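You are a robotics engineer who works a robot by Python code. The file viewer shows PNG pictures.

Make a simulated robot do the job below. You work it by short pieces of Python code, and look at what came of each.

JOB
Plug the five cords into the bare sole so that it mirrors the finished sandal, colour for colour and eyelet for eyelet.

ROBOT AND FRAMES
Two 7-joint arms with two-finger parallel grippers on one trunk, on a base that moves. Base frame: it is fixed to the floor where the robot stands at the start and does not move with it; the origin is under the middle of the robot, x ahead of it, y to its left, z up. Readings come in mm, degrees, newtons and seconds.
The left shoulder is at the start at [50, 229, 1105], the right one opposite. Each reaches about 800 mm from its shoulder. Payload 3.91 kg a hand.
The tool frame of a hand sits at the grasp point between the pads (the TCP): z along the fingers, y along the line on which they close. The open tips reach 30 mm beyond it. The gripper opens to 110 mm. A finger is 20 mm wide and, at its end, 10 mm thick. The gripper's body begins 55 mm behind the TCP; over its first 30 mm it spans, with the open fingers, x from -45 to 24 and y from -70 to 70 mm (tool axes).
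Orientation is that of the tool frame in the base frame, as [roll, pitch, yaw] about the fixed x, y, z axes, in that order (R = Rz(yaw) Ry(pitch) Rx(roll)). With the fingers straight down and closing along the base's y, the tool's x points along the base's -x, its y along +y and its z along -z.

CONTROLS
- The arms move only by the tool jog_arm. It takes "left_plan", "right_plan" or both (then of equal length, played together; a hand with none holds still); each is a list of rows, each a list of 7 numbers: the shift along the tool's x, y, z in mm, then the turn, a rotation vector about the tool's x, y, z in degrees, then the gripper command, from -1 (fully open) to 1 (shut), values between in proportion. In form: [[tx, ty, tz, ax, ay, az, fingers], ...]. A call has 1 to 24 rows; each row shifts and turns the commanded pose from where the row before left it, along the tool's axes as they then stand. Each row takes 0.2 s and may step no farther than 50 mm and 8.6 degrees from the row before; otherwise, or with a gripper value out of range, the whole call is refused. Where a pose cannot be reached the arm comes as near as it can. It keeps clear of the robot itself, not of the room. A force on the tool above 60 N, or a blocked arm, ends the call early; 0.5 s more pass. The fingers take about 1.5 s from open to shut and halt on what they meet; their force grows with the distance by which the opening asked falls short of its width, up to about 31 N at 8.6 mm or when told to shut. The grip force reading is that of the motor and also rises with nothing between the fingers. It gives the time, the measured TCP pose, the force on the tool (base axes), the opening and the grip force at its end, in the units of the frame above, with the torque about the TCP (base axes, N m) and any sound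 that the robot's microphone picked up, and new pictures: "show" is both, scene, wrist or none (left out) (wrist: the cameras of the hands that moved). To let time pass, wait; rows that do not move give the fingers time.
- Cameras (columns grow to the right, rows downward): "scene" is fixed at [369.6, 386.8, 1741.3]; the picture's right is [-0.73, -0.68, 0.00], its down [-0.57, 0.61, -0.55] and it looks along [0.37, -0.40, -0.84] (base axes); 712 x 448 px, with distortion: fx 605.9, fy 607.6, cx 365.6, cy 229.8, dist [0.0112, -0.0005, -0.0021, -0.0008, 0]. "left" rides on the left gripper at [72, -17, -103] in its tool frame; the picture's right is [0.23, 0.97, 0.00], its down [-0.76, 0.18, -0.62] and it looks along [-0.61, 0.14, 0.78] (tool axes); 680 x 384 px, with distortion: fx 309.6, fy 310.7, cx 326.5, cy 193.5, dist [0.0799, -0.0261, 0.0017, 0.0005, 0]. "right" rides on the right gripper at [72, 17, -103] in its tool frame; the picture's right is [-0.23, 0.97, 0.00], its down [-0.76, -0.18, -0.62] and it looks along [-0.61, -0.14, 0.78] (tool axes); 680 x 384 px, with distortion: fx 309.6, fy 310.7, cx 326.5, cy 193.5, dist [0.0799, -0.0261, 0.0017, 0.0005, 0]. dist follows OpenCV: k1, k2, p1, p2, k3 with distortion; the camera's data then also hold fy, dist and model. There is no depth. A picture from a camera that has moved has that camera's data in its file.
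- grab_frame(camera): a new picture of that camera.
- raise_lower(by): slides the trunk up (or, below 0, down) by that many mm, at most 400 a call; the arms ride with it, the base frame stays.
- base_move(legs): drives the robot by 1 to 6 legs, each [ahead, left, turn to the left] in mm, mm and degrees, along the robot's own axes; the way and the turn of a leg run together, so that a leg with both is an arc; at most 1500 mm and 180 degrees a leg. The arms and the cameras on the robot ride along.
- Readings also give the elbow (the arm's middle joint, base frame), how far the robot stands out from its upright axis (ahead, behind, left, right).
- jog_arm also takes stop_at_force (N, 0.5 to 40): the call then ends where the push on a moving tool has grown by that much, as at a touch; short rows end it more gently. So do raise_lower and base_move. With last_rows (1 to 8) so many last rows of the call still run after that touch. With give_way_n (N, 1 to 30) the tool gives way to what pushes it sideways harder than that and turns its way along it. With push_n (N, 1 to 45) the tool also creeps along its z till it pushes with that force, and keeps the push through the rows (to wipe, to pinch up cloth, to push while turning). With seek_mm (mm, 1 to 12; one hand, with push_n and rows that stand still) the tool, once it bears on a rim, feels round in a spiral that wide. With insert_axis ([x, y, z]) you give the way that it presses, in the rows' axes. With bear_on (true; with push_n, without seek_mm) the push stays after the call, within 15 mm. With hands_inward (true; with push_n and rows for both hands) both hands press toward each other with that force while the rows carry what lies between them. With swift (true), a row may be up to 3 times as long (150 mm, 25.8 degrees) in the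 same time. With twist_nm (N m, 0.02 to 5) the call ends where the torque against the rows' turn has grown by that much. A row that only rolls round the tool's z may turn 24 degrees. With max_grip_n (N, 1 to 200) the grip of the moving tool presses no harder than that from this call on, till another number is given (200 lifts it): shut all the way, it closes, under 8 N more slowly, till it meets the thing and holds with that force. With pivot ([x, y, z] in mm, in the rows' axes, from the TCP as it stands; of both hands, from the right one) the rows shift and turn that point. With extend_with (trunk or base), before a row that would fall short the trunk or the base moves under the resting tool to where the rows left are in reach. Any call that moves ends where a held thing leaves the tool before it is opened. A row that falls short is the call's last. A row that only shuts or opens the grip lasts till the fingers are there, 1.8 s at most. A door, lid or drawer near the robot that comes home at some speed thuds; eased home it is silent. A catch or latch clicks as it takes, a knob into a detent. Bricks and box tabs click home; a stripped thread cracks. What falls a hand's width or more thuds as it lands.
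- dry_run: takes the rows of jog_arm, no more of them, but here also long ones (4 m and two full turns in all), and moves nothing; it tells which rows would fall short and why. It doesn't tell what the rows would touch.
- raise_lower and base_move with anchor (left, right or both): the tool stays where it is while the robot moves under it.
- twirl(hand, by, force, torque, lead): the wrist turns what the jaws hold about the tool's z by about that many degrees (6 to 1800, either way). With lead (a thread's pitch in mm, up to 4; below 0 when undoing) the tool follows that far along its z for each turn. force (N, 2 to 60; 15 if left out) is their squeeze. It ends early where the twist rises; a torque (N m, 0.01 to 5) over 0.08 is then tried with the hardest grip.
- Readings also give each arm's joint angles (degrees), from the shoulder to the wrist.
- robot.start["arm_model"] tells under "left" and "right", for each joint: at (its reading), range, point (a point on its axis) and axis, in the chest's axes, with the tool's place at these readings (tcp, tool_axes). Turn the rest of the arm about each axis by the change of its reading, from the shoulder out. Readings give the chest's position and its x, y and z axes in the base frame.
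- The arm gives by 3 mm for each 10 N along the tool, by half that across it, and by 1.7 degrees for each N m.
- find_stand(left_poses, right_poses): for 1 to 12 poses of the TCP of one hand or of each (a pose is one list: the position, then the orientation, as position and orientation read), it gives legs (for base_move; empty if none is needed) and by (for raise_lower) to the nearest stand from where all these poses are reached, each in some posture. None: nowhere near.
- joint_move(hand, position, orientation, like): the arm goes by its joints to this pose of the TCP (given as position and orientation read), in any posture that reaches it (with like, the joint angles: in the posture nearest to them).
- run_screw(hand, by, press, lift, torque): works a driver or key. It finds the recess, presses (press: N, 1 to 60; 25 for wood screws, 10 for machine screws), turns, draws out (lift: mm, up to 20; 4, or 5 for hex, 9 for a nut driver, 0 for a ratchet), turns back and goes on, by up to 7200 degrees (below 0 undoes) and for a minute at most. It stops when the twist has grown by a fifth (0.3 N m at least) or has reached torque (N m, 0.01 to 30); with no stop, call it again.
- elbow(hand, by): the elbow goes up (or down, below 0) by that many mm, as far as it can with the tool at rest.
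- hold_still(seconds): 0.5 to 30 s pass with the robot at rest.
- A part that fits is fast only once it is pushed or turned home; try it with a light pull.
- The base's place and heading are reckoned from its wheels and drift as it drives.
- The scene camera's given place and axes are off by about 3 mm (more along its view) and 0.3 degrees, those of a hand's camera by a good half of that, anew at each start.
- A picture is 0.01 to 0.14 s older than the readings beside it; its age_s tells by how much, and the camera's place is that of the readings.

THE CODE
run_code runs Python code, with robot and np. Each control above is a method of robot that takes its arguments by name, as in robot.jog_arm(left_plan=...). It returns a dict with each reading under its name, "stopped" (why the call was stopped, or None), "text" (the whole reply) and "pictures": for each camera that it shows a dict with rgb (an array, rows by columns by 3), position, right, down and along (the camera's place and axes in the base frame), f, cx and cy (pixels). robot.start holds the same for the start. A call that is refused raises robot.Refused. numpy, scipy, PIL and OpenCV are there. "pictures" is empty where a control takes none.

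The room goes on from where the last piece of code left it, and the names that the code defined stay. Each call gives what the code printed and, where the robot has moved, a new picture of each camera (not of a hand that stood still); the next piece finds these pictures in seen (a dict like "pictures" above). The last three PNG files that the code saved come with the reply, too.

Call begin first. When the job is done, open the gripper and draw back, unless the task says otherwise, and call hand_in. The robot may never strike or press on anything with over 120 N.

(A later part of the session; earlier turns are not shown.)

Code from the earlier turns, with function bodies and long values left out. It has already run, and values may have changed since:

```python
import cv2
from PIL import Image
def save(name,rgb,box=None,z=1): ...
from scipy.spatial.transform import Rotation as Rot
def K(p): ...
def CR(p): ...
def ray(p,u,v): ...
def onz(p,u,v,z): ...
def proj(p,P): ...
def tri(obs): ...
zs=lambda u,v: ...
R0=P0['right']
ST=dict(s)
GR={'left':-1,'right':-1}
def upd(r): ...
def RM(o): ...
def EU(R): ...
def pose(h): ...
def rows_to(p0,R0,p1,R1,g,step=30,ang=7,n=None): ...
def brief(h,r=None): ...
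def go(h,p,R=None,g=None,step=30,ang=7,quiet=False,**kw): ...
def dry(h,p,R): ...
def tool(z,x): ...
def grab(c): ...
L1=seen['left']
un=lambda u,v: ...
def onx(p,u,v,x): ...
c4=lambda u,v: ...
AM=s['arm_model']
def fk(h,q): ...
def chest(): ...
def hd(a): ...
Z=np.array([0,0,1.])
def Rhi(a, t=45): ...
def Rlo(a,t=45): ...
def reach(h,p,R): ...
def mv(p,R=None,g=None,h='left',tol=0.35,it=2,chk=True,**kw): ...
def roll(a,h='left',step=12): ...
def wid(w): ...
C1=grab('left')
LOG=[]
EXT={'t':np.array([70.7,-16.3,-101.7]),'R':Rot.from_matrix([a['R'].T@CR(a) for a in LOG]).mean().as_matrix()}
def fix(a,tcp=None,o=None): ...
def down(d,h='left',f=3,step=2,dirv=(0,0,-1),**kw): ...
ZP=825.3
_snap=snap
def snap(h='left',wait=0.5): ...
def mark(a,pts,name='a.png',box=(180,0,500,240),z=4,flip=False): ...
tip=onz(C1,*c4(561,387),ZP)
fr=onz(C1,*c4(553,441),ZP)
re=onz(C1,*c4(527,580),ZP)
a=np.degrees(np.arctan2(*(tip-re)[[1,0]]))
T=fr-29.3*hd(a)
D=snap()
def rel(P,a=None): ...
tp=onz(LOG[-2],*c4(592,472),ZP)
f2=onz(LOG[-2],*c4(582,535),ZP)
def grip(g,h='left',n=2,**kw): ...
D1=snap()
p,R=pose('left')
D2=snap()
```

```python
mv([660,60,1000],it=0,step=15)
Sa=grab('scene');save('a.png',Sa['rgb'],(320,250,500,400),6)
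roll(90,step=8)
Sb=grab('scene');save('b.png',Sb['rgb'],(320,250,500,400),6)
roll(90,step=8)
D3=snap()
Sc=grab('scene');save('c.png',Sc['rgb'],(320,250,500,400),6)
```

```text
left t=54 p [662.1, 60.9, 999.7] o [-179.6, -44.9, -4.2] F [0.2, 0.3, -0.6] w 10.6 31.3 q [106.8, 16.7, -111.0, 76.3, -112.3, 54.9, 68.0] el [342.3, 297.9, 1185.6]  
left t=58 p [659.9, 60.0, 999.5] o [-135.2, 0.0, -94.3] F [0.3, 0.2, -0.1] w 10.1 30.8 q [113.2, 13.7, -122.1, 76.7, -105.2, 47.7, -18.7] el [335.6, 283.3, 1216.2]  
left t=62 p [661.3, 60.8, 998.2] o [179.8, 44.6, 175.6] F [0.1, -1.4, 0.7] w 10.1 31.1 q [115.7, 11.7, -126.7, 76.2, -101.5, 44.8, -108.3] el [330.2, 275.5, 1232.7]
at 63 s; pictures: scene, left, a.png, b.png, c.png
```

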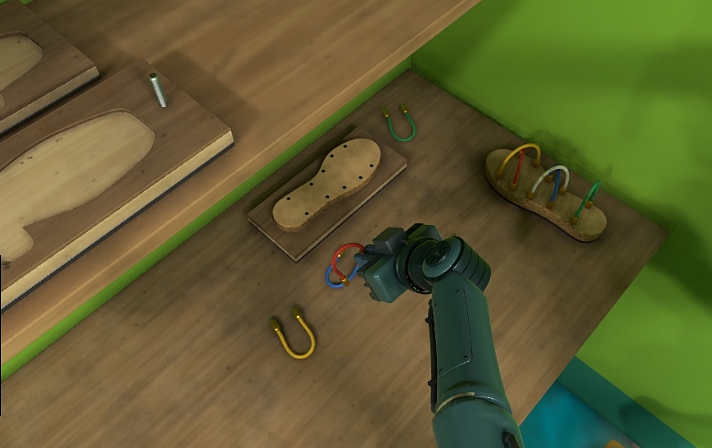

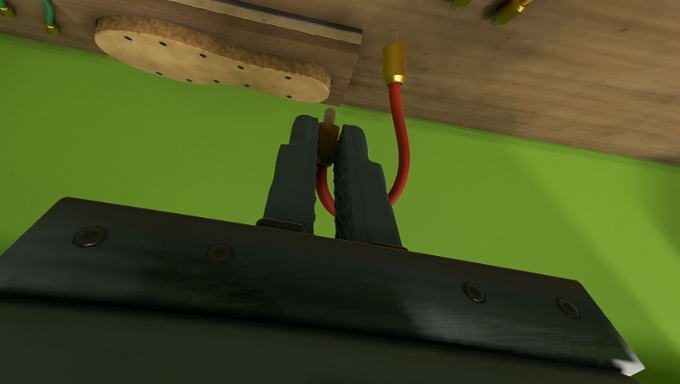

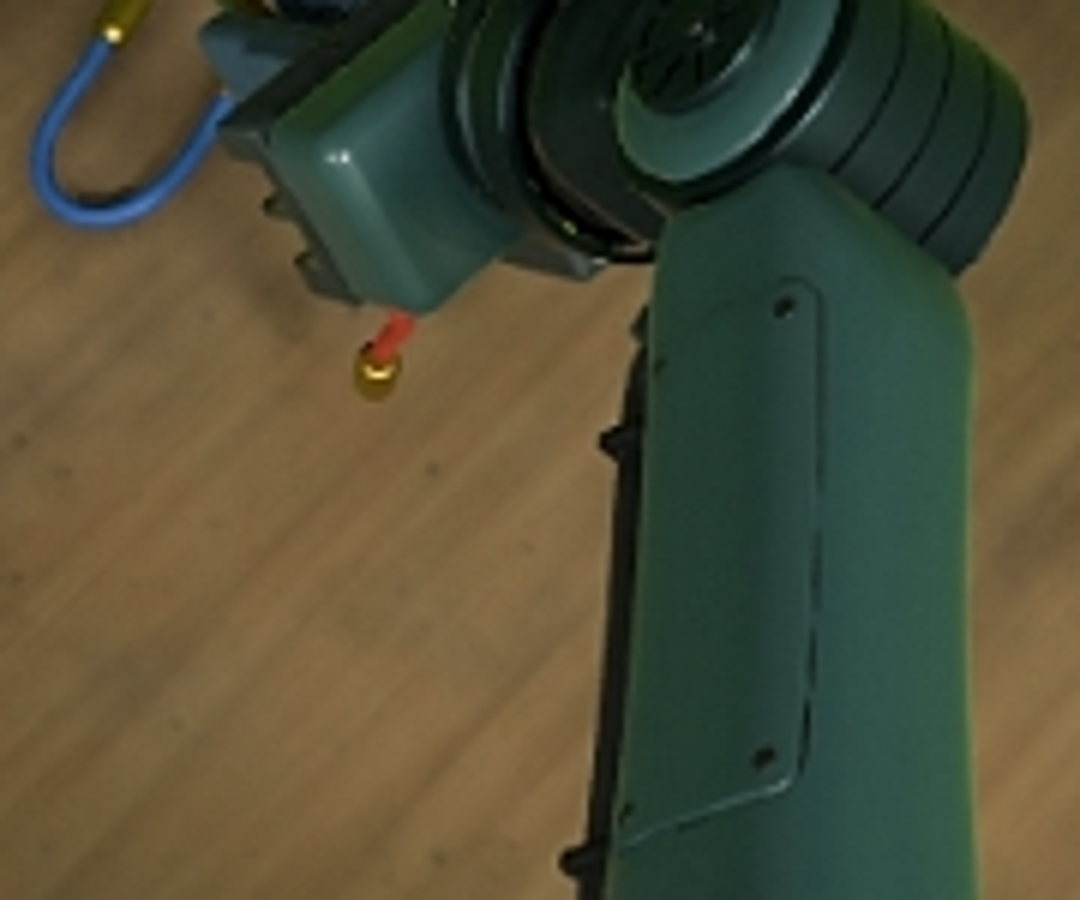

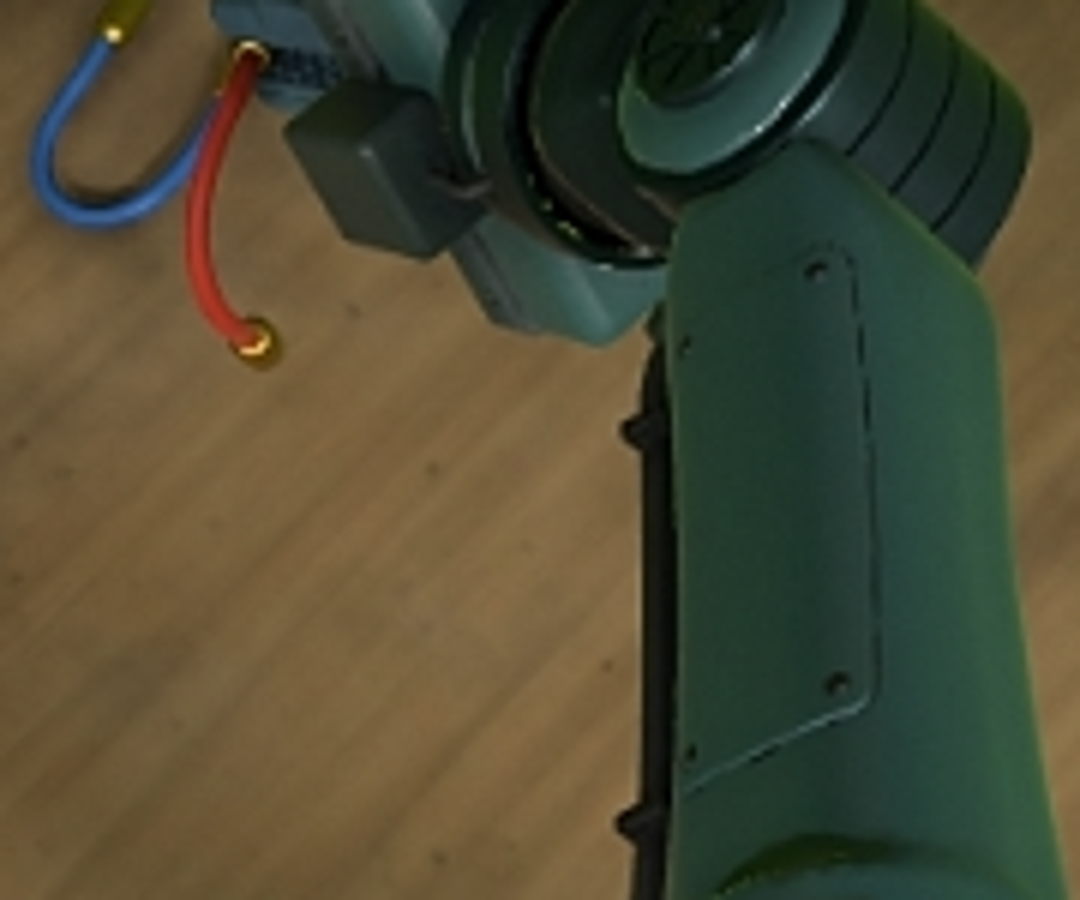

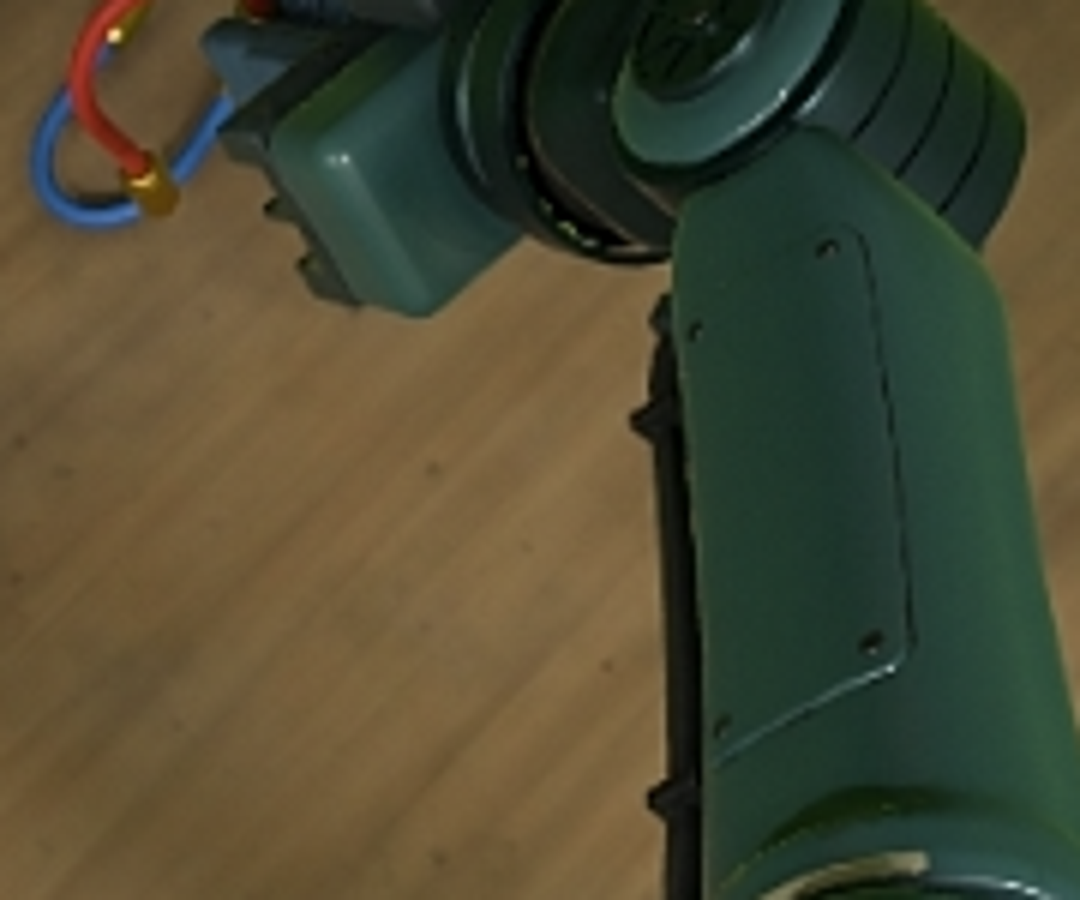

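```python
from scipy.optimize import least_squares
def ik(h,p,R,c,C,q0):
    lo,hi=np.array(AM[h]['range']).T
    pl=C.T@(np.array(p)-c);Rl=C.T@R
    def f(q):
        a,b,_=fk(h,q);return np.r_[a-pl,200*Rot.from_matrix(b.T@Rl).as_rotvec(),0.002*(q-q0)]
    r=least_squares(f,np.clip(q0,lo+1,hi-1),bounds=(lo,hi),max_nfev=40)
    return r.x,np.linalg.norm(r.fun[:6]),C@fk(h,r.x)[2][3]+c
H={k:np.array(v) for k,v in dict(F1=(922,-148,851),F2=(924,-114,851),F3=(911,-78,851),F4=(905,-41,851),F5=(912,10,851),N1=(853,-148,851),N2=(849,-113,851),N3=(855,-77,851),N4=(863,-41,851),N5=(864,10,851)).items()}
tests=[('N2',-115),('F1',-80),('F2',-65),('N1',0),('N4',-115),('F3',-80),('N3',0),('F5',-90)]
for x0,y0,th in [(110,100,-75),(110,150,-75)]:
    c=np.array([x0,y0,1104.]);C=Rot.from_euler('z',th,degrees=True).as_matrix();print('stand',x0,y0,th,'shoulder',c+C@[50,229,0])
    for n,a_ in tests:
        q,e,el=ik('left',H[n]-23*hd(a_)+35*Z,Rlo(a_),c,C,np.array([100,70,-100,60,-90,50,-100.]));print(n,a_,q.round(),round(e,1),el.round())
    for n,P_,a_ in [('y',(735,175,848),-20),('b',(740,40,848),-75),('w',(660,-110,848),-62),('g',(915,-280,848),-35)]:
        q,e,el=ik('left',P_,Rhi(a_),c,C,np.array([100,70,-100,60,-90,50,80.]));print(n,a_,q.round(),round(e,1),el.round())
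```

```text
stand 110 100 -75 shoulder [ 344.14  110.97 1104.  ]
N2 -115 [ -54.  109.  -14.   42. -157.  -76. -116.] 0.0 [ 652.   99. 1147.]
F1 -80 [  -1.  105.  -40.   83.  -90.    2. -172.] 79.5 [ 641.  173. 1173.]
F2 -65 [  41.  102.  -71.   83.  -90.   16. -172.] 44.7 [ 634.  215. 1144.]
N1 0 [  94.   84. -110.   94. -137.   76.  -82.] 0.0 [ 654.  138. 1101.]
N4 -115 [ -46.  103.  -21.   37. -161.  -83. -119.] 0.0 [ 653.  135. 1133.]
F3 -80 [  -6.  106.  -48.   61. -164.  -44.  -95.] 0.0 [ 641.  169. 1173.]
N3 0 [  90.   97. -106.  104. -140.   74.  -85.] 0.0 [ 639.  207. 1099.]
F5 -90 [  10.  102.  -70.   46. -164.  -65. -106.] 0.0 [ 641.  191. 1148.]
y -20 [  70.  147. -117.  126. -164.   25.   88.] 3.9 [ 460.  389. 1179.]
b -75 [  79.  132. -111.  109.  -48.   24.  -60.] 0.0 [ 528.  359. 1134.]
w -62 [  84.  112. -113.  129. -150.   35.   62.] 0.0 [ 603.  283. 1106.]
g -35 [  86.   63. -113.   50. -108.   31.   47.] 0.0 [ 643.   29. 1085.]
stand 110 150 -75 shoulder [ 344.14  160.97 1104.  ]
N2 -115 [ -66.  113.   -0.   38. -158.  -75. -111.] 1.3 [ 651.  121. 1135.]
F1 -80 [ -23.  102.  -13.   78.  -90.    8. -172.] 76.4 [ 648.  199. 1153.]
F2 -65 [  19.   96.  -44.   78.  -90.   20. -172.] 39.1 [ 645.  234. 1129.]
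N1 0 [  96.   74. -113.   85. -134.   75.  -81.] 0.0 [ 654.  137. 1107.]
N4 -115 [ -62.  108.  -10.   35. -154.  -82. -117.] 0.0 [ 654.  150. 1130.]
F3 -80 [ -32.  110.  -29.   58. -153.  -43.  -96.] 0.0 [ 646.  173. 1178.]
N3 0 [  93.   88. -108.   97. -138.   76.  -83.] 0.0 [ 651.  209. 1099.]
F5 -90 [ -10.  102.  -48.   48. -164.  -61. -103.] 0.0 [ 646.  219. 1150.]
y -20 [  82.  144. -117.  129. -158.   37.   78.] 0.0 [ 471.  443. 1130.]
b -75 [  86.  127. -112.  110.  -69.   24.  -37.] 0.0 [ 549.  394. 1108.]
w -62 [  86.  102. -113.  125. -150.   39.   67.] 0.0 [ 630.  284. 1099.]
g -35 [  80.   50. -104.   30.  -98.   32.   34.] 0.0 [ 616.   17. 1062.]
at 63 s; pictures: none, as the robot has not moved
```

```python
print('sheet',tri([(R0,415,45),(L1,233,201.3)]))
print('board',tri([(R0,432.5,33),(L1,250.5,200)]))
print('teal',tri([(R0,478,28.5),(L1,289,212)]))
print('stick',tri([(R0,386,7),(L1,258,178)]))
for z in (500,550,600,650,700): print(z,onz(R0,300,57,z),onz(L1,200,181,z),onz(L1,440,206,z))
for z in (100,200,300): print(z,onz(L1,281,177,z))
for z in (600,700,800): print('thigh',z,onz(L1,323,2,z),onz(L1,308,85,z-200))
print(ST['right_elbow'],ST['stands out'])
```

```text
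sheet (array([418.8,  67.3, 520. ]), [1.3, 1.3])
board (array([406.57, 105.75, 518.71]), [1.32, 1.32])
teal (array([417.68, 197.6 , 530.29]), [0.45, 0.45])
stick (array([419.29,  73.15,  25.52]), [0.64, 0.64])
500 [ 388.34 -198.25  500.  ] [387.73 -14.34 500.  ] [342.7  572.89 500.  ]
550 [ 376.11 -191.31  550.  ] [378.97  -1.7  550.  ] [336.96 546.11 550.  ]
600 [ 363.89 -184.37  600.  ] [370.21  10.93 600.  ] [331.23 519.32 600.  ]
650 [ 351.67 -177.43  650.  ] [361.46  23.57 650.  ] [325.5  492.54 650.  ]
700 [ 339.45 -170.49  700.  ] [352.7   36.21 700.  ] [319.76 465.75 700.  ]
100 [391.  159.6 100. ]
200 [379.32 160.85 200.  ]
300 [367.64 162.1  300.  ]
thigh 600 [ -6.92 186.99 600.  ] [107.87 190.52 400.  ]
thigh 700 [ 34.06 184.96 700.  ] [125.56 188.55 500.  ]
thigh 800 [ 75.04 182.93 800.  ] [143.25 186.58 600.  ]
[292.7, -376.2, 1242.9] [690.0, 295.0, 349.0, 440.0]
at 63 s; pictures: none, as the robot has not moved
```

```python
mv([490,240,1040],Rlo(0),it=0,step=20)
r=upd(robot.base_move(legs=[[50,170,0]]));print(r['stopped'],r['robot x, y, heading'],r['stands out'])
```

```text
left t=66 p [491.3, 241.8, 1040.6] o [179.7, 45.1, 179.5] F [-1.0, -1.8, 0.7] w 10.1 31.6 q [132.3, 59.0, -124.7, 125.9, -115.2, 61.6, -106.6] el [183.8, 486.9, 1214.8]  
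None [49.2, 164.9, 0.4] [519.0, 295.0, 555.0, 440.0]
at 69 s; pictures: scene, right, left
```

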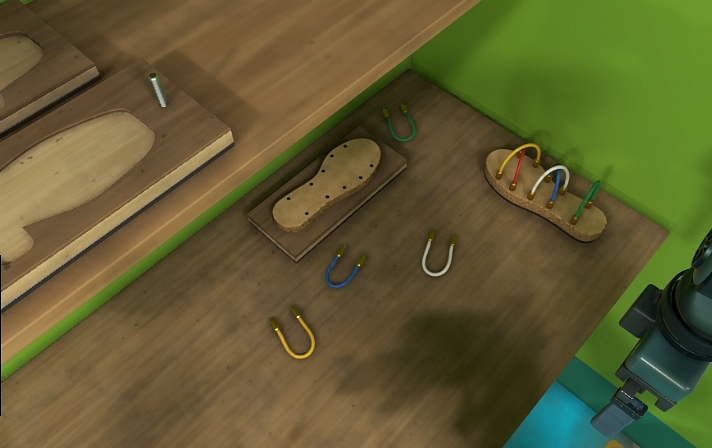

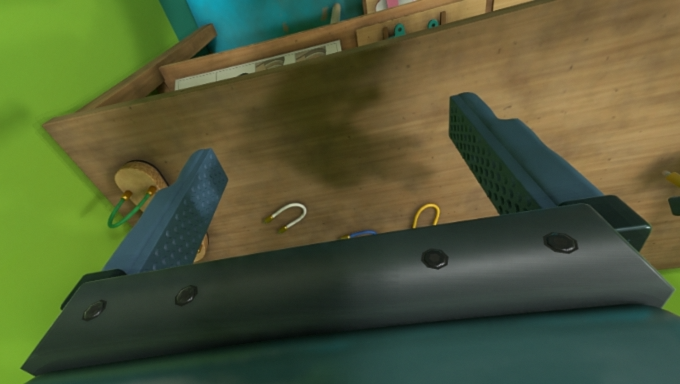

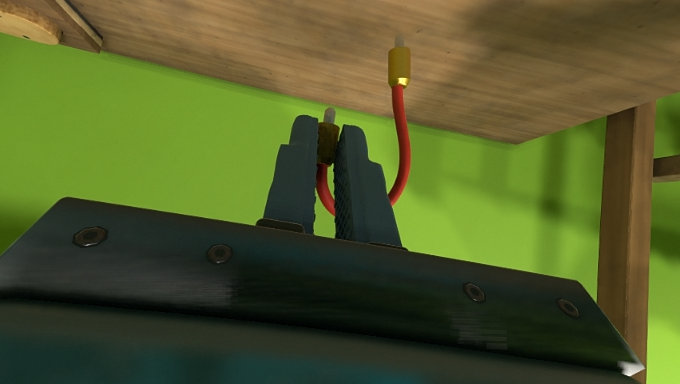

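```python
r=upd(robot.base_move(legs=[[0,0,-35]]));print(r['stopped'],r['robot x, y, heading'],r['right_elbow'])
if not r['stopped']:
    r=upd(robot.base_move(legs=[[0,0,-35]]));print(r['stopped'],r['robot x, y, heading'],r['right_elbow'])
brief('left');brief('right')
```

```text
None [48.0, 166.4, -34.2] [76.3, -305.6, 1240.8]
None [47.8, 162.6, -68.1] [-192.0, -240.3, 1242.5]
left t=74 p [454.8, -199.9, 1040.2] o [179.8, 45.3, 111.4] F [0.5, -0.1, 0.4] w 10.1 31.3 q [132.3, 59.0, -124.7, 125.9, -115.2, 61.6, -106.5] el [570.8, 174.9, 1216.6]  
right t=74 p [49.2, -121.7, 1191.4] o [-180.0, -0.1, 111.9] F [-0.1, -0.1, 0.3] w 110.1 0.0 q [117.3, 30.7, -62.0, 112.9, -48.1, 114.8, -81.9] el [-192.0, -240.3, 1242.5]
at 74 s; pictures: scene, right, left
```

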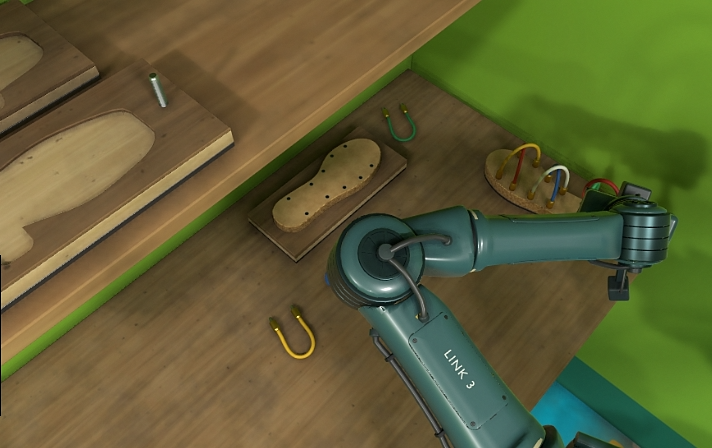

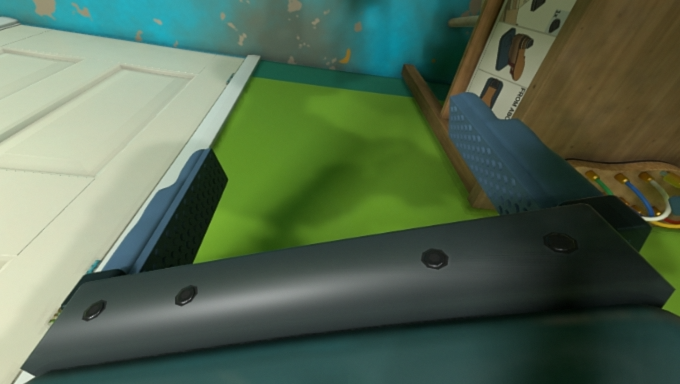

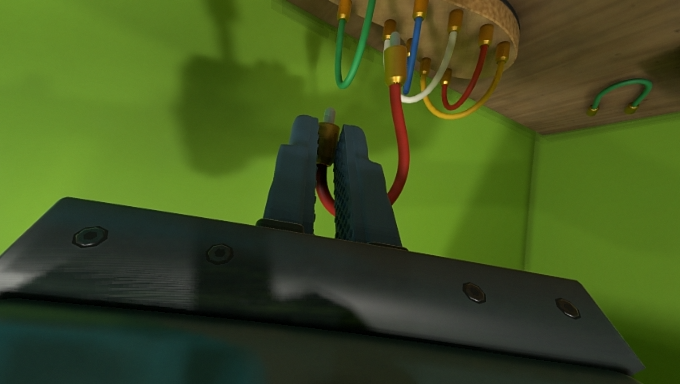

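```python
mv([570,-215,1010],Rlo(-80,15),it=0,step=15,ang=5)
E1=snap();save('a.png',E1['rgb'][::-1,::-1],(100,120,620,384),2.7)
```

```text
left t=76 p [568.7, -214.0, 1010.7] o [179.9, 15.0, 100.1] F [-0.1, -0.5, 0.3] w 10.1 30.8 q [121.4, 54.2, -120.0, 86.2, -76.2, 73.2, -164.2] el [567.9, 133.7, 1201.8]
at 77 s; pictures: scene, left, a.png
```

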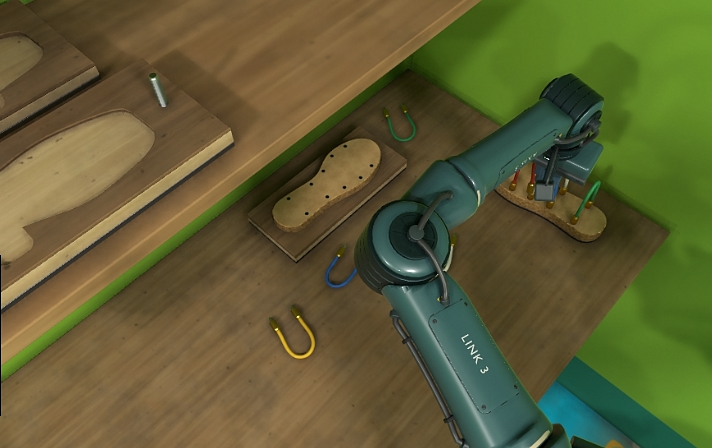

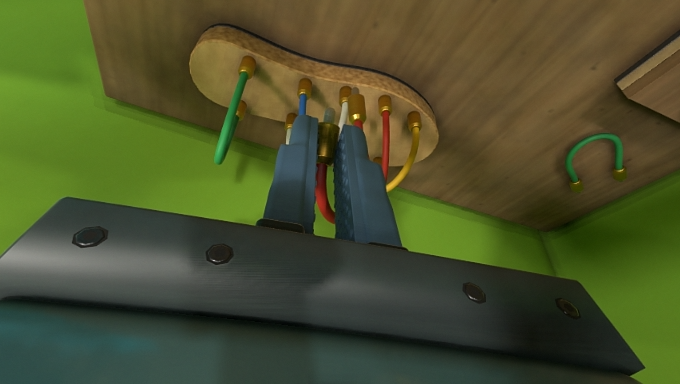

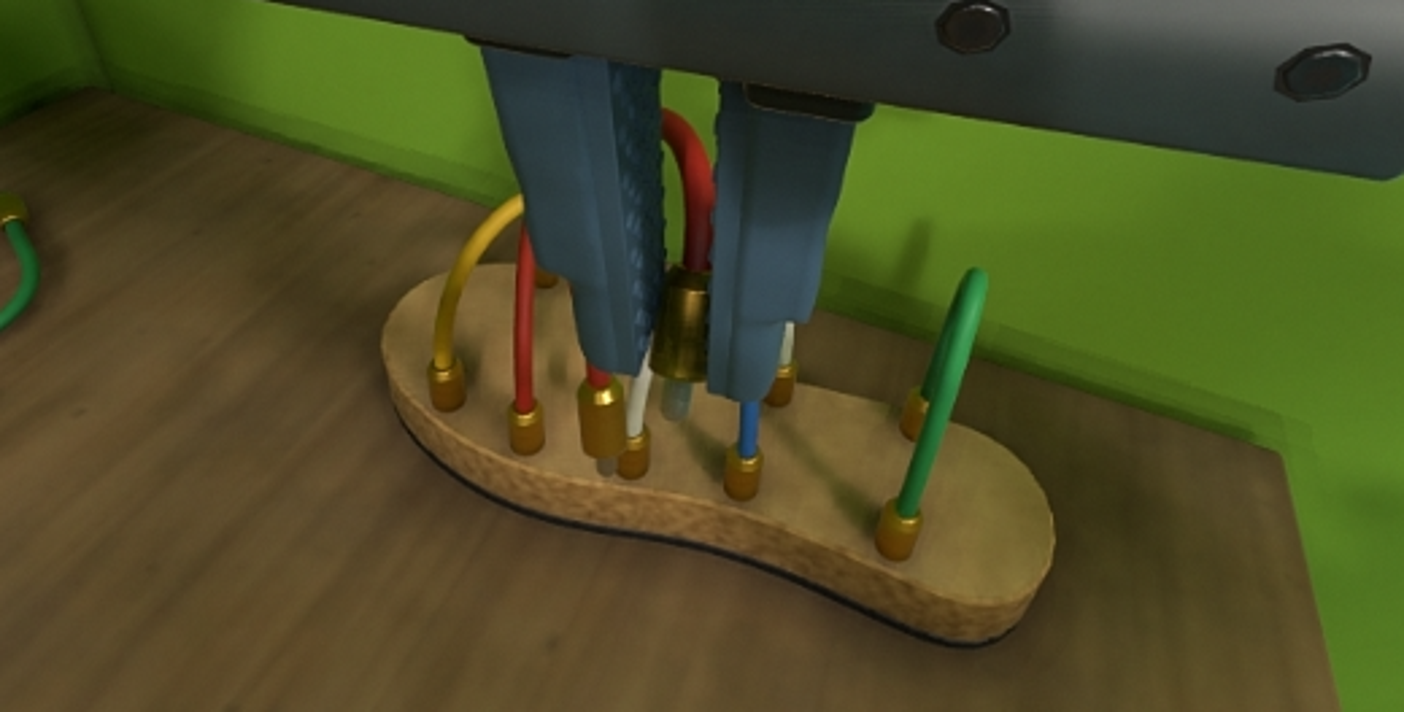

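```python
mv([660,-20,1030],Rlo(-35,35),it=0,step=20,ang=5)
r=upd(robot.base_move(legs=[[92,17,0]]));print(r['stopped'],r['robot x, y, heading'],r['right_elbow'],r['chest position'])
brief('left')
```

```text
left t=80 p [661.3, -22.7, 1031.1] o [-180.0, 34.6, 144.8] F [-0.1, -1.1, -0.9] w 10.1 30.8 q [133.5, 96.2, -115.0, 118.5, -113.4, 87.9, -126.9] el [565.2, 324.4, 1093.0]  
None [98.5, 82.8, -68.2] [-136.9, -323.7, 1245.6] [97.3, 87.4, 1108.8]
left t=82 p [710.8, -100.9, 1029.2] o [-179.9, 34.6, 144.9] F [-0.3, 1.1, 0.2] w 10.1 30.9 q [133.4, 96.4, -115.0, 118.7, -113.6, 87.7, -126.9] el [613.4, 244.0, 1093.5]
at 82 s; pictures: scene, right, left
```

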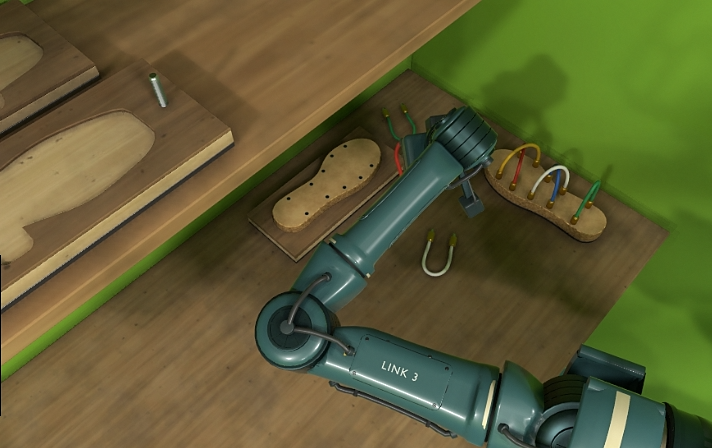

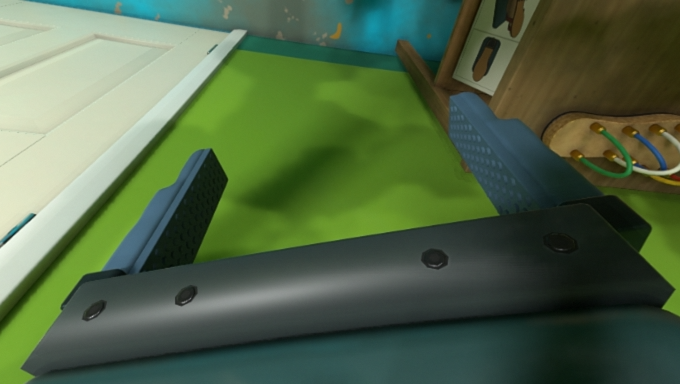

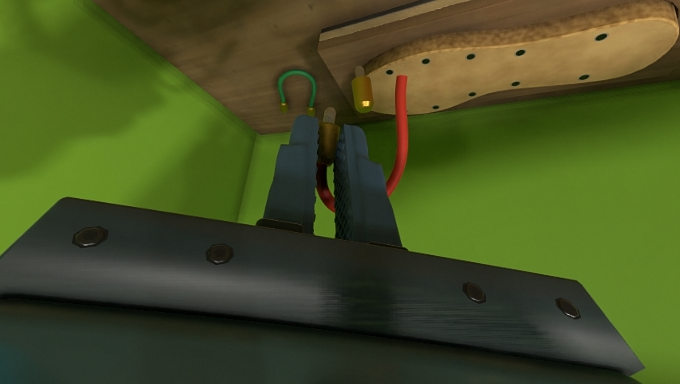

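```python
E=[snap(wait=w) for w in (1,2,3)]
save('a.png',np.hstack([e['rgb'][20:240,270:450] for e in E]),None,2.5)
```

```text
at 90 s; pictures: scene, a.png
```

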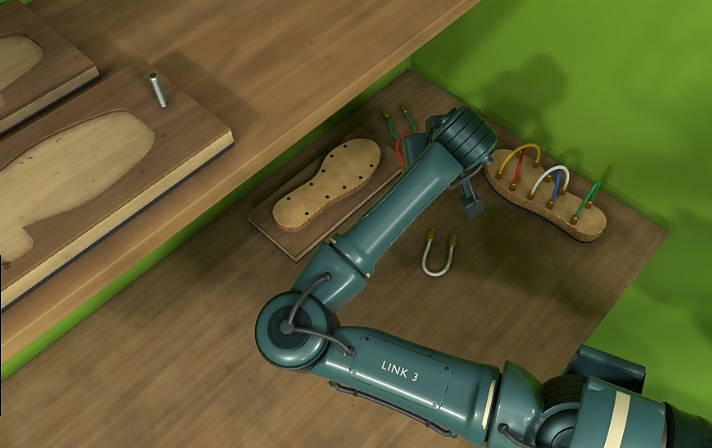

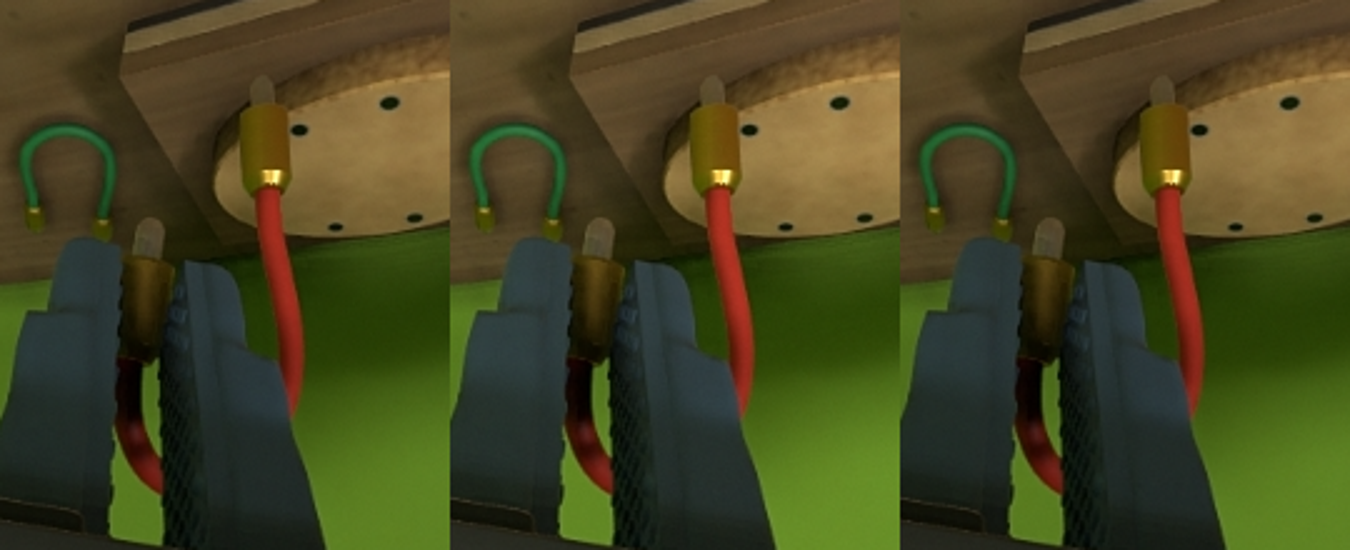

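```python
CAL=[E[-1]]
views=[([810,-60,960],Rlo(0,15)),([850,-70,960],Rlo(-10,0)),([800,-120,960],Rlo(25,20)),([790,-20,950],Rlo(-25,35)),([850,10,960],Rlo(-45,25))]
for p_,R_ in views:
    if not reach('left',np.array(p_),R_): continue
    mv(p_,R_,it=0,step=15,ang=5,chk=False);CAL.append(snap(wait=1))
ims=[c['rgb'][:260] for c in CAL]
while len(ims)%2: ims.append(ims[0]*0)
save('a.png',np.vstack([np.hstack(ims[i:i+2]) for i in range(0,len(ims),2)]))
```

```text
left t=92 p [810.7, -57.8, 960.4] o [-179.9, 15.4, 179.9] F [-0.1, -0.3, -1.3] w 10.1 31.9 q [123.4, 87.3, -118.9, 87.1, -102.9, 88.5, -112.8] el [626.5, 212.5, 1120.2]  
left t=95 p [849.0, -70.4, 960.6] o [-180.0, -0.1, 170.1] F [0.3, 0.8, 0.2] w 10.1 31.1 q [119.7, 72.4, -125.4, 55.4, -79.0, 89.4, -141.5] el [636.8, 138.7, 1151.8]  
left t=98 p [799.2, -120.9, 959.9] o [-179.9, 20.0, -154.9] F [0.3, 0.0, 0.1] w 10.7 30.9 q [118.8, 70.9, -123.3, 79.1, -99.8, 89.2, -80.7] el [635.9, 129.9, 1156.8]  
left t=102 p [790.3, -20.8, 951.4] o [180.0, 35.1, 154.9] F [-0.1, 0.2, -1.6] w 10.3 31.8 q [126.4, 110.2, -116.9, 111.6, -123.6, 77.0, -133.1] el [580.0, 298.8, 1048.1]  
left t=106 p [848.3, 9.9, 957.7] o [180.0, 25.1, 135.1] F [-0.5, 0.4, 0.2] w 10.3 30.9 q [93.9, 103.8, -89.5, 87.7, -94.5, 69.4, -172.3] el [592.6, 290.4, 1109.9]
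at 108 s; pictures: scene, left, a.png
```

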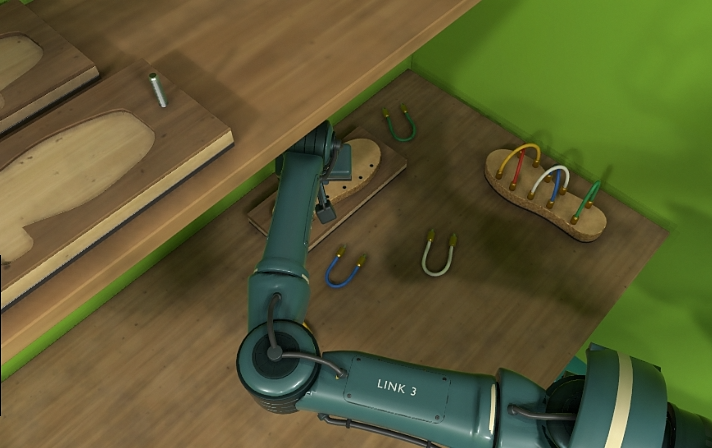

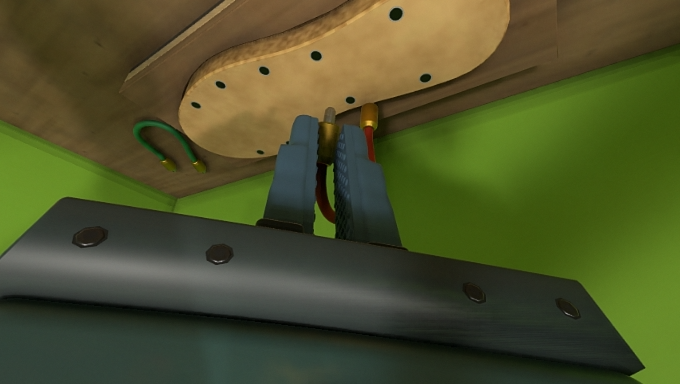

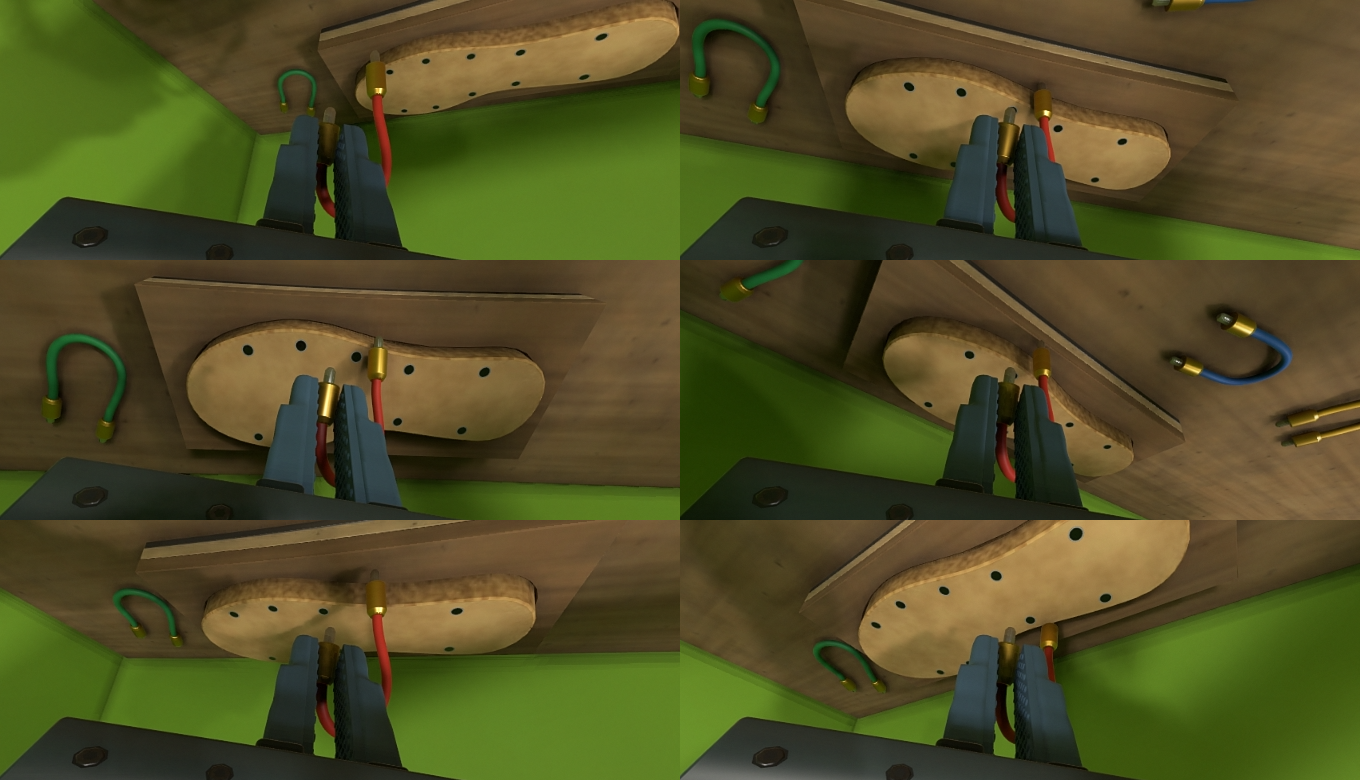

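```python
from scipy import ndimage as ndi
def blobs(a):
    g=a['rgb'][:,:,0].astype(np.float32)
    bg=cv2.medianBlur(a['rgb'][:,:,0].copy(),21).astype(np.float32)
    m=(g<0.55*bg)&(bg>70)
    lab,n=ndi.label(m);out=[]
    for i,sl in enumerate(ndi.find_objects(lab)):
        mm=lab==i+1;ar=mm.sum()
        if ar<5 or ar>260: continue
        ring=ndi.binary_dilation(mm,iterations=4)&~ndi.binary_dilation(mm,iterations=2)
        c=a['rgb'][ring].astype(float)
        if np.percentile(c[:,0],10)<0.6*np.median(c[:,0]) or np.median(c[:,0]-c[:,2])<25: continue
        reg=ndi.binary_dilation(mm,iterations=2);b=np.median(c[:,0]);w=np.clip((b*0.9-g)/(b*0.6),0,1)*reg
        v,u=ndi.center_of_mass(w);out.append((u,v,ar))
    return np.array(out)
BL=[blobs(c) for c in CAL]
names=list(H)
obs=[]
for i,(c,b) in enumerate(zip(CAL,BL)):
    W=np.array([onz(c,u,v,851) for u,v,_ in b])
    for k in names:
        d=np.linalg.norm(W-H[k],axis=1);j=d.argmin()
        if d[j]<17: obs.append((i,k,b[j,0],b[j,1]));print(i,k,b[j],W[j]-H[k])
```

```text
0 F2 [403.8  110.48  11.  ] [ 12.76 -10.7    0.  ]
0 N1 [367.26  62.2    7.  ] [-6.42  4.63  0.  ]
0 N3 [425.47  60.79  30.  ] [  5.4  -13.01   0.  ]
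0 N4 [470.5   56.07  34.  ] [  2.94 -10.91   0.  ]
1 F2 [233.01 155.6   28.  ] [12.35 -8.93  0.  ]
1 N3 [280.88  92.01  65.  ] [  3.19 -10.62   0.  ]
1 N4 [333.72 108.99  12.  ] [-0.64 -6.7   0.  ]
2 F2 [258.17 176.52  43.  ] [ 5.2  -8.62  0.  ]
2 F4 [373.29 148.37   6.  ] [-7.78 10.    0.  ]
2 N2 [268.01  61.11   5.  ] [-11.27   4.37   0.  ]
2 N3 [300.56  85.31  83.  ] [ -3.25 -10.7    0.  ]
2 N4 [364.9  101.94  40.  ] [-2.24 -1.57  0.  ]
3 F2 [247.81 144.22  30.  ] [12.89 -1.92  0.  ]
3 N2 [289.03  94.38  58.  ] [14.81 -3.96  0.  ]
3 N3 [335.32 115.58   6.  ] [ 2.19 -1.55  0.  ]
3 N5 [389.19 164.36  26.  ] [  7.16 -12.96   0.  ]
5 F1 [259.91 151.81  21.  ] [ 8.27 13.64  0.  ]
5 N1 [195.45 104.77  40.  ] [ 4.63 12.13  0.  ]
5 N2 [220.06  84.42  51.  ] [ 3.3 13.7  0. ]
5 N3 [263.77  70.21  63.  ] [ 2.93 16.56  0.  ]
at 108 s; pictures: none, as the robot has not moved
```

```python
man={0:dict(N1=(389,72),N2=(425,61),N3=(470,56),N4=(520,52),N5=(601,37),F1=(404,110),F2=(435,107),F3=(472,94),F4=(515,84),F5=(584,77)),
1:dict(N1=(229,87),N2=(281,92),N4=(378,128),N5=(442,141),F1=(233,156),F5=(415,180)),
2:dict(N1=(247,90),N2=(301,85),N3=(356,96),N4=(409,110),N5=(484,112),F1=(258,177),F4=(397,162),F5=(461,170)),
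3:dict(N1=(289,94),F1=(248,144),N4=(389,164),N5=(412,185)),
4:dict(N1=(234,94),N2=(273,88),N3=(323,91),N5=(457,91),F5=(449,129)),
5:dict(N1=(195,105),N2=(220,84),N3=(264,70),N4=(316,56),N5=(395,14),F1=(260,152),F4=(350,100),F5=(425,77))}
obs=[]
for i,m in man.items():
    for k,uv in m.items():
        d=np.linalg.norm(BL[i][:,:2]-uv,axis=1);j=d.argmin()
        if d[j]<3: obs.append((i,k,*BL[i][j,:2]))
        else: print('miss',i,k)
for k in names:
    o=[(CAL[i],u,v) for i,kk,u,v in obs if kk==k]
    if len(o)>1: print(k,tri(o))
```

```text
miss 0 F2
miss 3 N5
F1 (array([ 920.04, -120.13,  863.36]), [1.06, 1.38, 0.41, 1.08, 1.54])
F4 (array([900.  , -14.48, 862.66]), [0.5, 0.88, 0.72])
F5 (array([905.15,  35.57, 863.75]), [0.94, 1.2, 0.34, 0.54, 1.36])
N1 (array([ 852.26, -121.1 ,  863.54]), [1.08, 1.3, 0.25, 0.98, 0.39, 1.56])
N2 (array([846.93, -86.96, 863.75]), [1.02, 1.35, 0.29, 0.53, 1.34])
N3 (array([851.89, -50.97, 863.59]), [0.82, 0.63, 0.96, 1.03])
N4 (array([859.35, -15.07, 863.42]), [0.85, 1.26, 0.4, 0.88, 1.46])
N5 (array([858.49,  34.88, 863.93]), [0.99, 1.22, 0.28, 0.51, 1.33])
at 108 s; pictures: none, as the robot has not moved
```

```python
H0={k:H[k]+[-4,27,12.5] for k in names}
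def bundle(CAL,obs,H0,fixext=False):
    nv=len(CAL);t0=np.array([71.5,-16.7,-102.5]) if not fixext else EXT['t'];R0_=EXT['R']
    def unpack(x):
        Re=R0_@Rot.from_rotvec(np.radians(x[3:6])).as_matrix();te=t0+x[:3]
        Hs={k:np.array([H0[k][0]+x[7+2*j],H0[k][1]+x[8+2*j],H0[k][2]+x[6]]) for j,k in enumerate(names)}
        return te,Re,Hs,x[27:].reshape(nv,6)
    def f(x):
        te,Re,Hs,dv=unpack(x);res=[];cams=[]
        for c,d in zip(CAL,dv):
            R=Rot.from_rotvec(np.radians(d[3:])).as_matrix()@c['R'];M=R@Re
            cams.append(dict(c,position=c['tcp']+d[:3]+R@te,right=M[:,0],down=M[:,1],along=M[:,2]))
        for i,k,u,v in obs: res+=list((proj(cams[i],Hs[k])[0]-(u,v))/0.25)
        e=1e-3 if fixext else 1
        return np.r_[res,x[:3]/(2*e),x[3:6]/(0.25*e),x[7:27]/30,(dv[:,:3]/0.6).ravel(),(dv[:,3:]/0.08).ravel()]
    r=least_squares(f,np.zeros(27+6*nv));te,Re,Hs,dv=unpack(r.x)
    print('rms px',np.sqrt(np.mean(r.fun[:2*len(obs)]**2))*.25,'ext',te,r.x[3:6],'sd',np.sqrt(np.diag(np.linalg.inv(r.jac.T@r.jac)))[:7]);print(dv)
    return te,Re,Hs
obs.append((0,'F2',435,107));obs.append((0,'F3',*BL[0][np.linalg.norm(BL[0][:,:2]-(472,94),axis=1).argmin(),:2]))
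te,Re,Hs=bundle(CAL,obs,H0)
for k in names: print(k,Hs[k],Hs[k]-H[k])
```

```text
rms px 0.047596092277052825 ext [  70.91  -15.13 -102.52] [-0.15  0.12  0.  ] sd [0.82 0.9  1.32 0.11 0.15 0.11 1.18]
[[ 0.14  0.41  0.43  0.01 -0.03  0.03]
 [-0.62 -0.47 -0.46 -0.02  0.03 -0.  ]
 [-0.04 -0.21 -0.24 -0.02  0.01 -0.  ]
 [ 0.26  0.39 -0.22  0.01  0.   -0.  ]
 [-0.41 -0.22 -0.14 -0.03  0.02  0.  ]
 [ 0.66  0.09  0.63  0.01 -0.04 -0.01]]
F1 [ 920.46 -118.23  864.69] [-1.54 29.77 13.69]
F2 [921.47 -84.6  864.69] [-2.53 29.4  13.69]
F3 [906.93 -48.46 864.69] [-4.07 29.54 13.69]
F4 [900.54 -12.62 864.69] [-4.46 28.38 13.69]
F5 [905.81  37.39 864.69] [-6.19 27.39 13.69]
N1 [ 852.62 -119.38  864.69] [-0.38 28.62 13.69]
N2 [847.63 -85.46 864.69] [-1.37 27.54 13.69]
N3 [852.83 -49.36 864.69] [-2.17 27.64 13.69]
N4 [859.58 -13.33 864.69] [-3.42 27.67 13.69]
N5 [859.14  36.6  864.69] [-4.86 26.6  13.69]
at 108 s; pictures: none, as the robot has not moved
```

```python
EXT['t']=np.array([70.9,-15.6,-102.3]);EXT['R']=Re
te,Re,Hs=bundle(CAL,obs,H0,True);ZS=Hs['N1'][2];print(ZS,Hs['N2'])
HS=Hs
LO,HI=np.array(AM['left']['range']).T
def iks(p,R,n=24,seed=0,show=True):
    c,C=chest();rng=np.random.default_rng(seed);out=[]
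    for i in range(n):
        q0=rng.uniform([-40,40,-140,30,-160,-100,-170],[150,120,20,110,160,100,170])
        q,e,el=ik('left',p,R,c,C,q0)
        if e<0.5: out.append((q,el,np.min(np.minimum(q-LO,HI-q))))
    out.sort(key=lambda o:(o[0][5]>0,o[1][2]))
    if show:
        for q,el,m in out: print('  ',q.round(),el.round(),round(m))
    return out
for k,a_ in [('N2',-105),('F1',-75)]:
    print(k,a_);iks(HS[k]-23*hd(a_)+40*Z,Rlo(a_))
```

```text
rms px 0.045061062394348005 ext [  70.9  -15.6 -102.3] [-0.  0.  0.] sd [0.   0.   0.   0.   0.   0.   0.52]
[[ 0.22  0.42  0.43  0.01 -0.04  0.02]
 [-0.72 -0.45 -0.44 -0.02  0.03  0.  ]
 [-0.01 -0.2  -0.21 -0.02  0.   -0.  ]
 [ 0.03  0.37 -0.27  0.01  0.01 -0.  ]
 [-0.38 -0.19 -0.15 -0.03  0.02  0.01]
 [ 0.86  0.04  0.65  0.02 -0.04 -0.  ]]
864.5064781159391 [847.58 -85.91 864.51]
N2 -105
   [  28.   55.   34.   51.   67. -102.  -78.] [604. 135. 969.] 13
   [ 15.  68.  13.  51.  99. -87. -76.] [ 615.  188. 1010.] 28
   [ 13.  75.   1.  51. 114. -80. -78.] [ 620.  202. 1039.] 35
   [ 13.  77.  -5.  51. 119. -78. -79.] [ 622.  205. 1049.] 37
   [ 24.  83. -28.  51. 133. -73. -83.] [ 626.  208. 1078.] 31
   [ 26.  84. -31.  51. 134. -72. -83.] [ 626.  208. 1080.] 30
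   [ 46.  86. -57.  51. 141. -70. -85.] [ 628.  206. 1092.] 23
   [ -46.  111.  -12.   51. -164.  -66. -108.] [ 632.  150. 1172.] 0
   [ -47.  113.  -15.   51. -158.  -67. -111.] [ 632.  140. 1177.] 6
   [ -49.  115.  -18.   51. -154.  -67. -113.] [ 631.  133. 1180.] 10
   [ -51.  117.  -22.   51. -147.  -69. -115.] [ 630.  121. 1183.] 15
   [ -51.  118.  -22.   51. -146.  -69. -116.] [ 630.  119. 1184.] 15
   [ -54.  121.  -27.   51. -138.  -71. -119.] [ 629.  103. 1186.] 12
   [ 16.  80. -14.  51. -54.  75.  99.] [ 624.  207. 1063.] 40
   [ 17.  81. -16.  51. -53.  75.  99.] [ 624.  207. 1066.] 40
   [ 23.  83. -28.  51. -47.  73.  97.] [ 626.  208. 1077.] 42
   [ 34.  85. -42.  51. -43.  71.  96.] [ 627.  207. 1086.] 44
   [ 48.  86. -59.  51. -39.  70.  94.] [ 628.  206. 1092.] 45
   [ 52.  86. -64.  51. -38.  70.  94.] [ 628.  206. 1094.] 45
   [  98.   86. -116.   51.  -31.   68.   91.] [ 629.  202. 1108.] 31
   [ 112.   85. -134.   51.  -27.   68.   90.] [ 630.  200. 1114.] 13
   [ 113.   85. -135.   51.  -27.   68.   90.] [ 630.  200. 1115.] 12
F1 -75
   [ 41.  43.  46.  53.  35. -89. -61.] [592.  68. 958.] 26
   [ 20.  72.  -3.  53.  98. -61. -48.] [ 621.  187. 1029.] 51
   [ 22.  75. -11.  53. 105. -57. -49.] [ 624.  191. 1043.] 51
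   [ 25.  78. -19.  53. 111. -55. -50.] [ 626.  194. 1054.] 51
   [ 28.  79. -26.  53. 114. -53. -51.] [ 627.  195. 1062.] 50
   [ 29.  80. -28.  53. 116. -53. -51.] [ 627.  195. 1064.] 48
   [ 51.  83. -60.  53. 127. -49. -55.] [ 630.  194. 1086.] 37
   [ -49.  114.   -8.   53. -159.  -42.  -88.] [ 632.  133. 1177.] 5
   [ -54.  122.  -21.   53. -135.  -46.  -98.] [ 628.   97. 1190.] 12
   [ 24.  77. -16.  53. -71.  56. 130.] [ 625.  193. 1050.] 42
   [ 29.  80. -28.  53. -65.  53. 129.] [ 627.  195. 1064.] 43
   [ 48.  83. -56.  53. -54.  49. 126.] [ 630.  194. 1084.] 46
   [ 100.   83. -120.   53.  -37.   45.  120.] [ 632.  188. 1111.] 27
   [ 116.   81. -142.   53.  -29.   43.  116.] [ 633.  183. 1124.] 5
   [ 120.   81. -147.   53.  -26.   43.  115.] [ 633.  181. 1128.] 0
   [-50. 104.  13.  53. -10.  41. 107.] [ 634.  168. 1148.] 16
   [-49. 107.   6.  53.  -2.  41. 103.] [ 634.  160. 1157.] 17
   [-49. 113.  -7.  53.  20.  42.  93.] [ 632.  135. 1176.] 17
at 108 s; pictures: none, as the robot has not moved
```

```python
mv([810,0,1020],Rlo(-45,25),it=0,step=15)
roll(-150,step=9);roll(-150,step=9)
print(reach('left',HS['N2']-23*hd(-108)+100*Z,Rlo(-108)))
```

```text
left t=109 p [811.0, 0.2, 1021.8] o [179.9, 25.1, 135.1] F [-0.3, 0.3, 0.0] w 10.3 30.8 q [95.2, 104.7, -79.0, 95.8, -96.0, 81.8, -166.1] el [589.5, 295.3, 1111.5]  
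left t=113 p [813.1, 0.4, 1021.0] o [-166.9, -21.5, -77.6] F [0.1, -0.7, 0.2] w 10.5 30.9 q [93.2, 104.3, -76.3, 95.0, -95.0, 82.5, -16.7] el [588.8, 292.0, 1107.6]  
left t=118 p [814.1, -0.2, 1021.5] o [158.2, 12.0, 72.7] F [0.5, -0.2, 0.5] w 10.5 31.2 q [87.8, 104.1, -71.2, 94.6, -94.0, 82.5, 133.6] el [590.0, 291.2, 1106.9]  
True
at 118 s; pictures: scene, left
```

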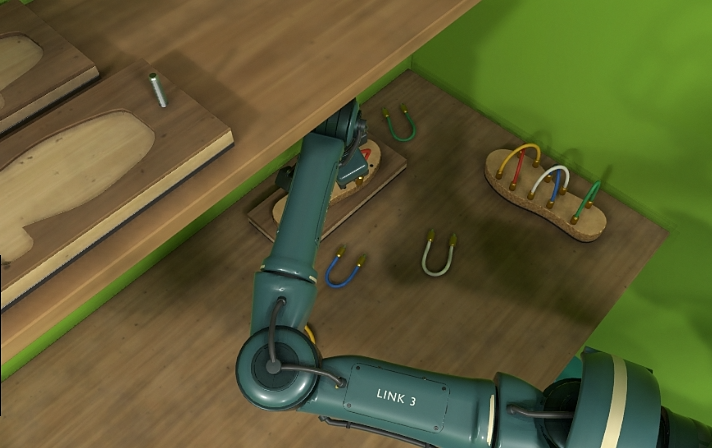

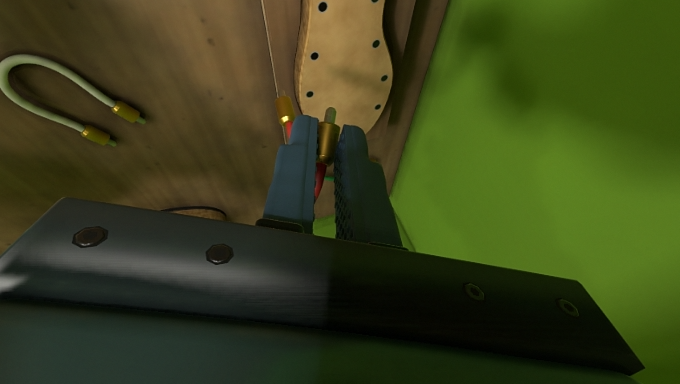

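```python
AH=-110
mv(HS['N2']-23*hd(AH)+110*Z,Rlo(AH),it=0,step=10,ang=4)
G=snap(wait=2)
def markf(a,pts,name='a.png',box=(200,0,480,230),z=4.5):
    mark(a,pts,name,box,z);Image.open(name).rotate(180).save(name)
markf(G,list(HS.values()))
```

```text
left t=122 p [852.5, -64.0, 974.5] o [179.6, 45.0, 69.4] F [-0.6, 0.8, -0.7] w 10.5 31.0 q [84.0, 85.4, -82.0, 48.0, -47.3, 83.4, 98.0] el [628.8, 201.6, 1102.7]
at 124 s; pictures: scene, left, a.png
```

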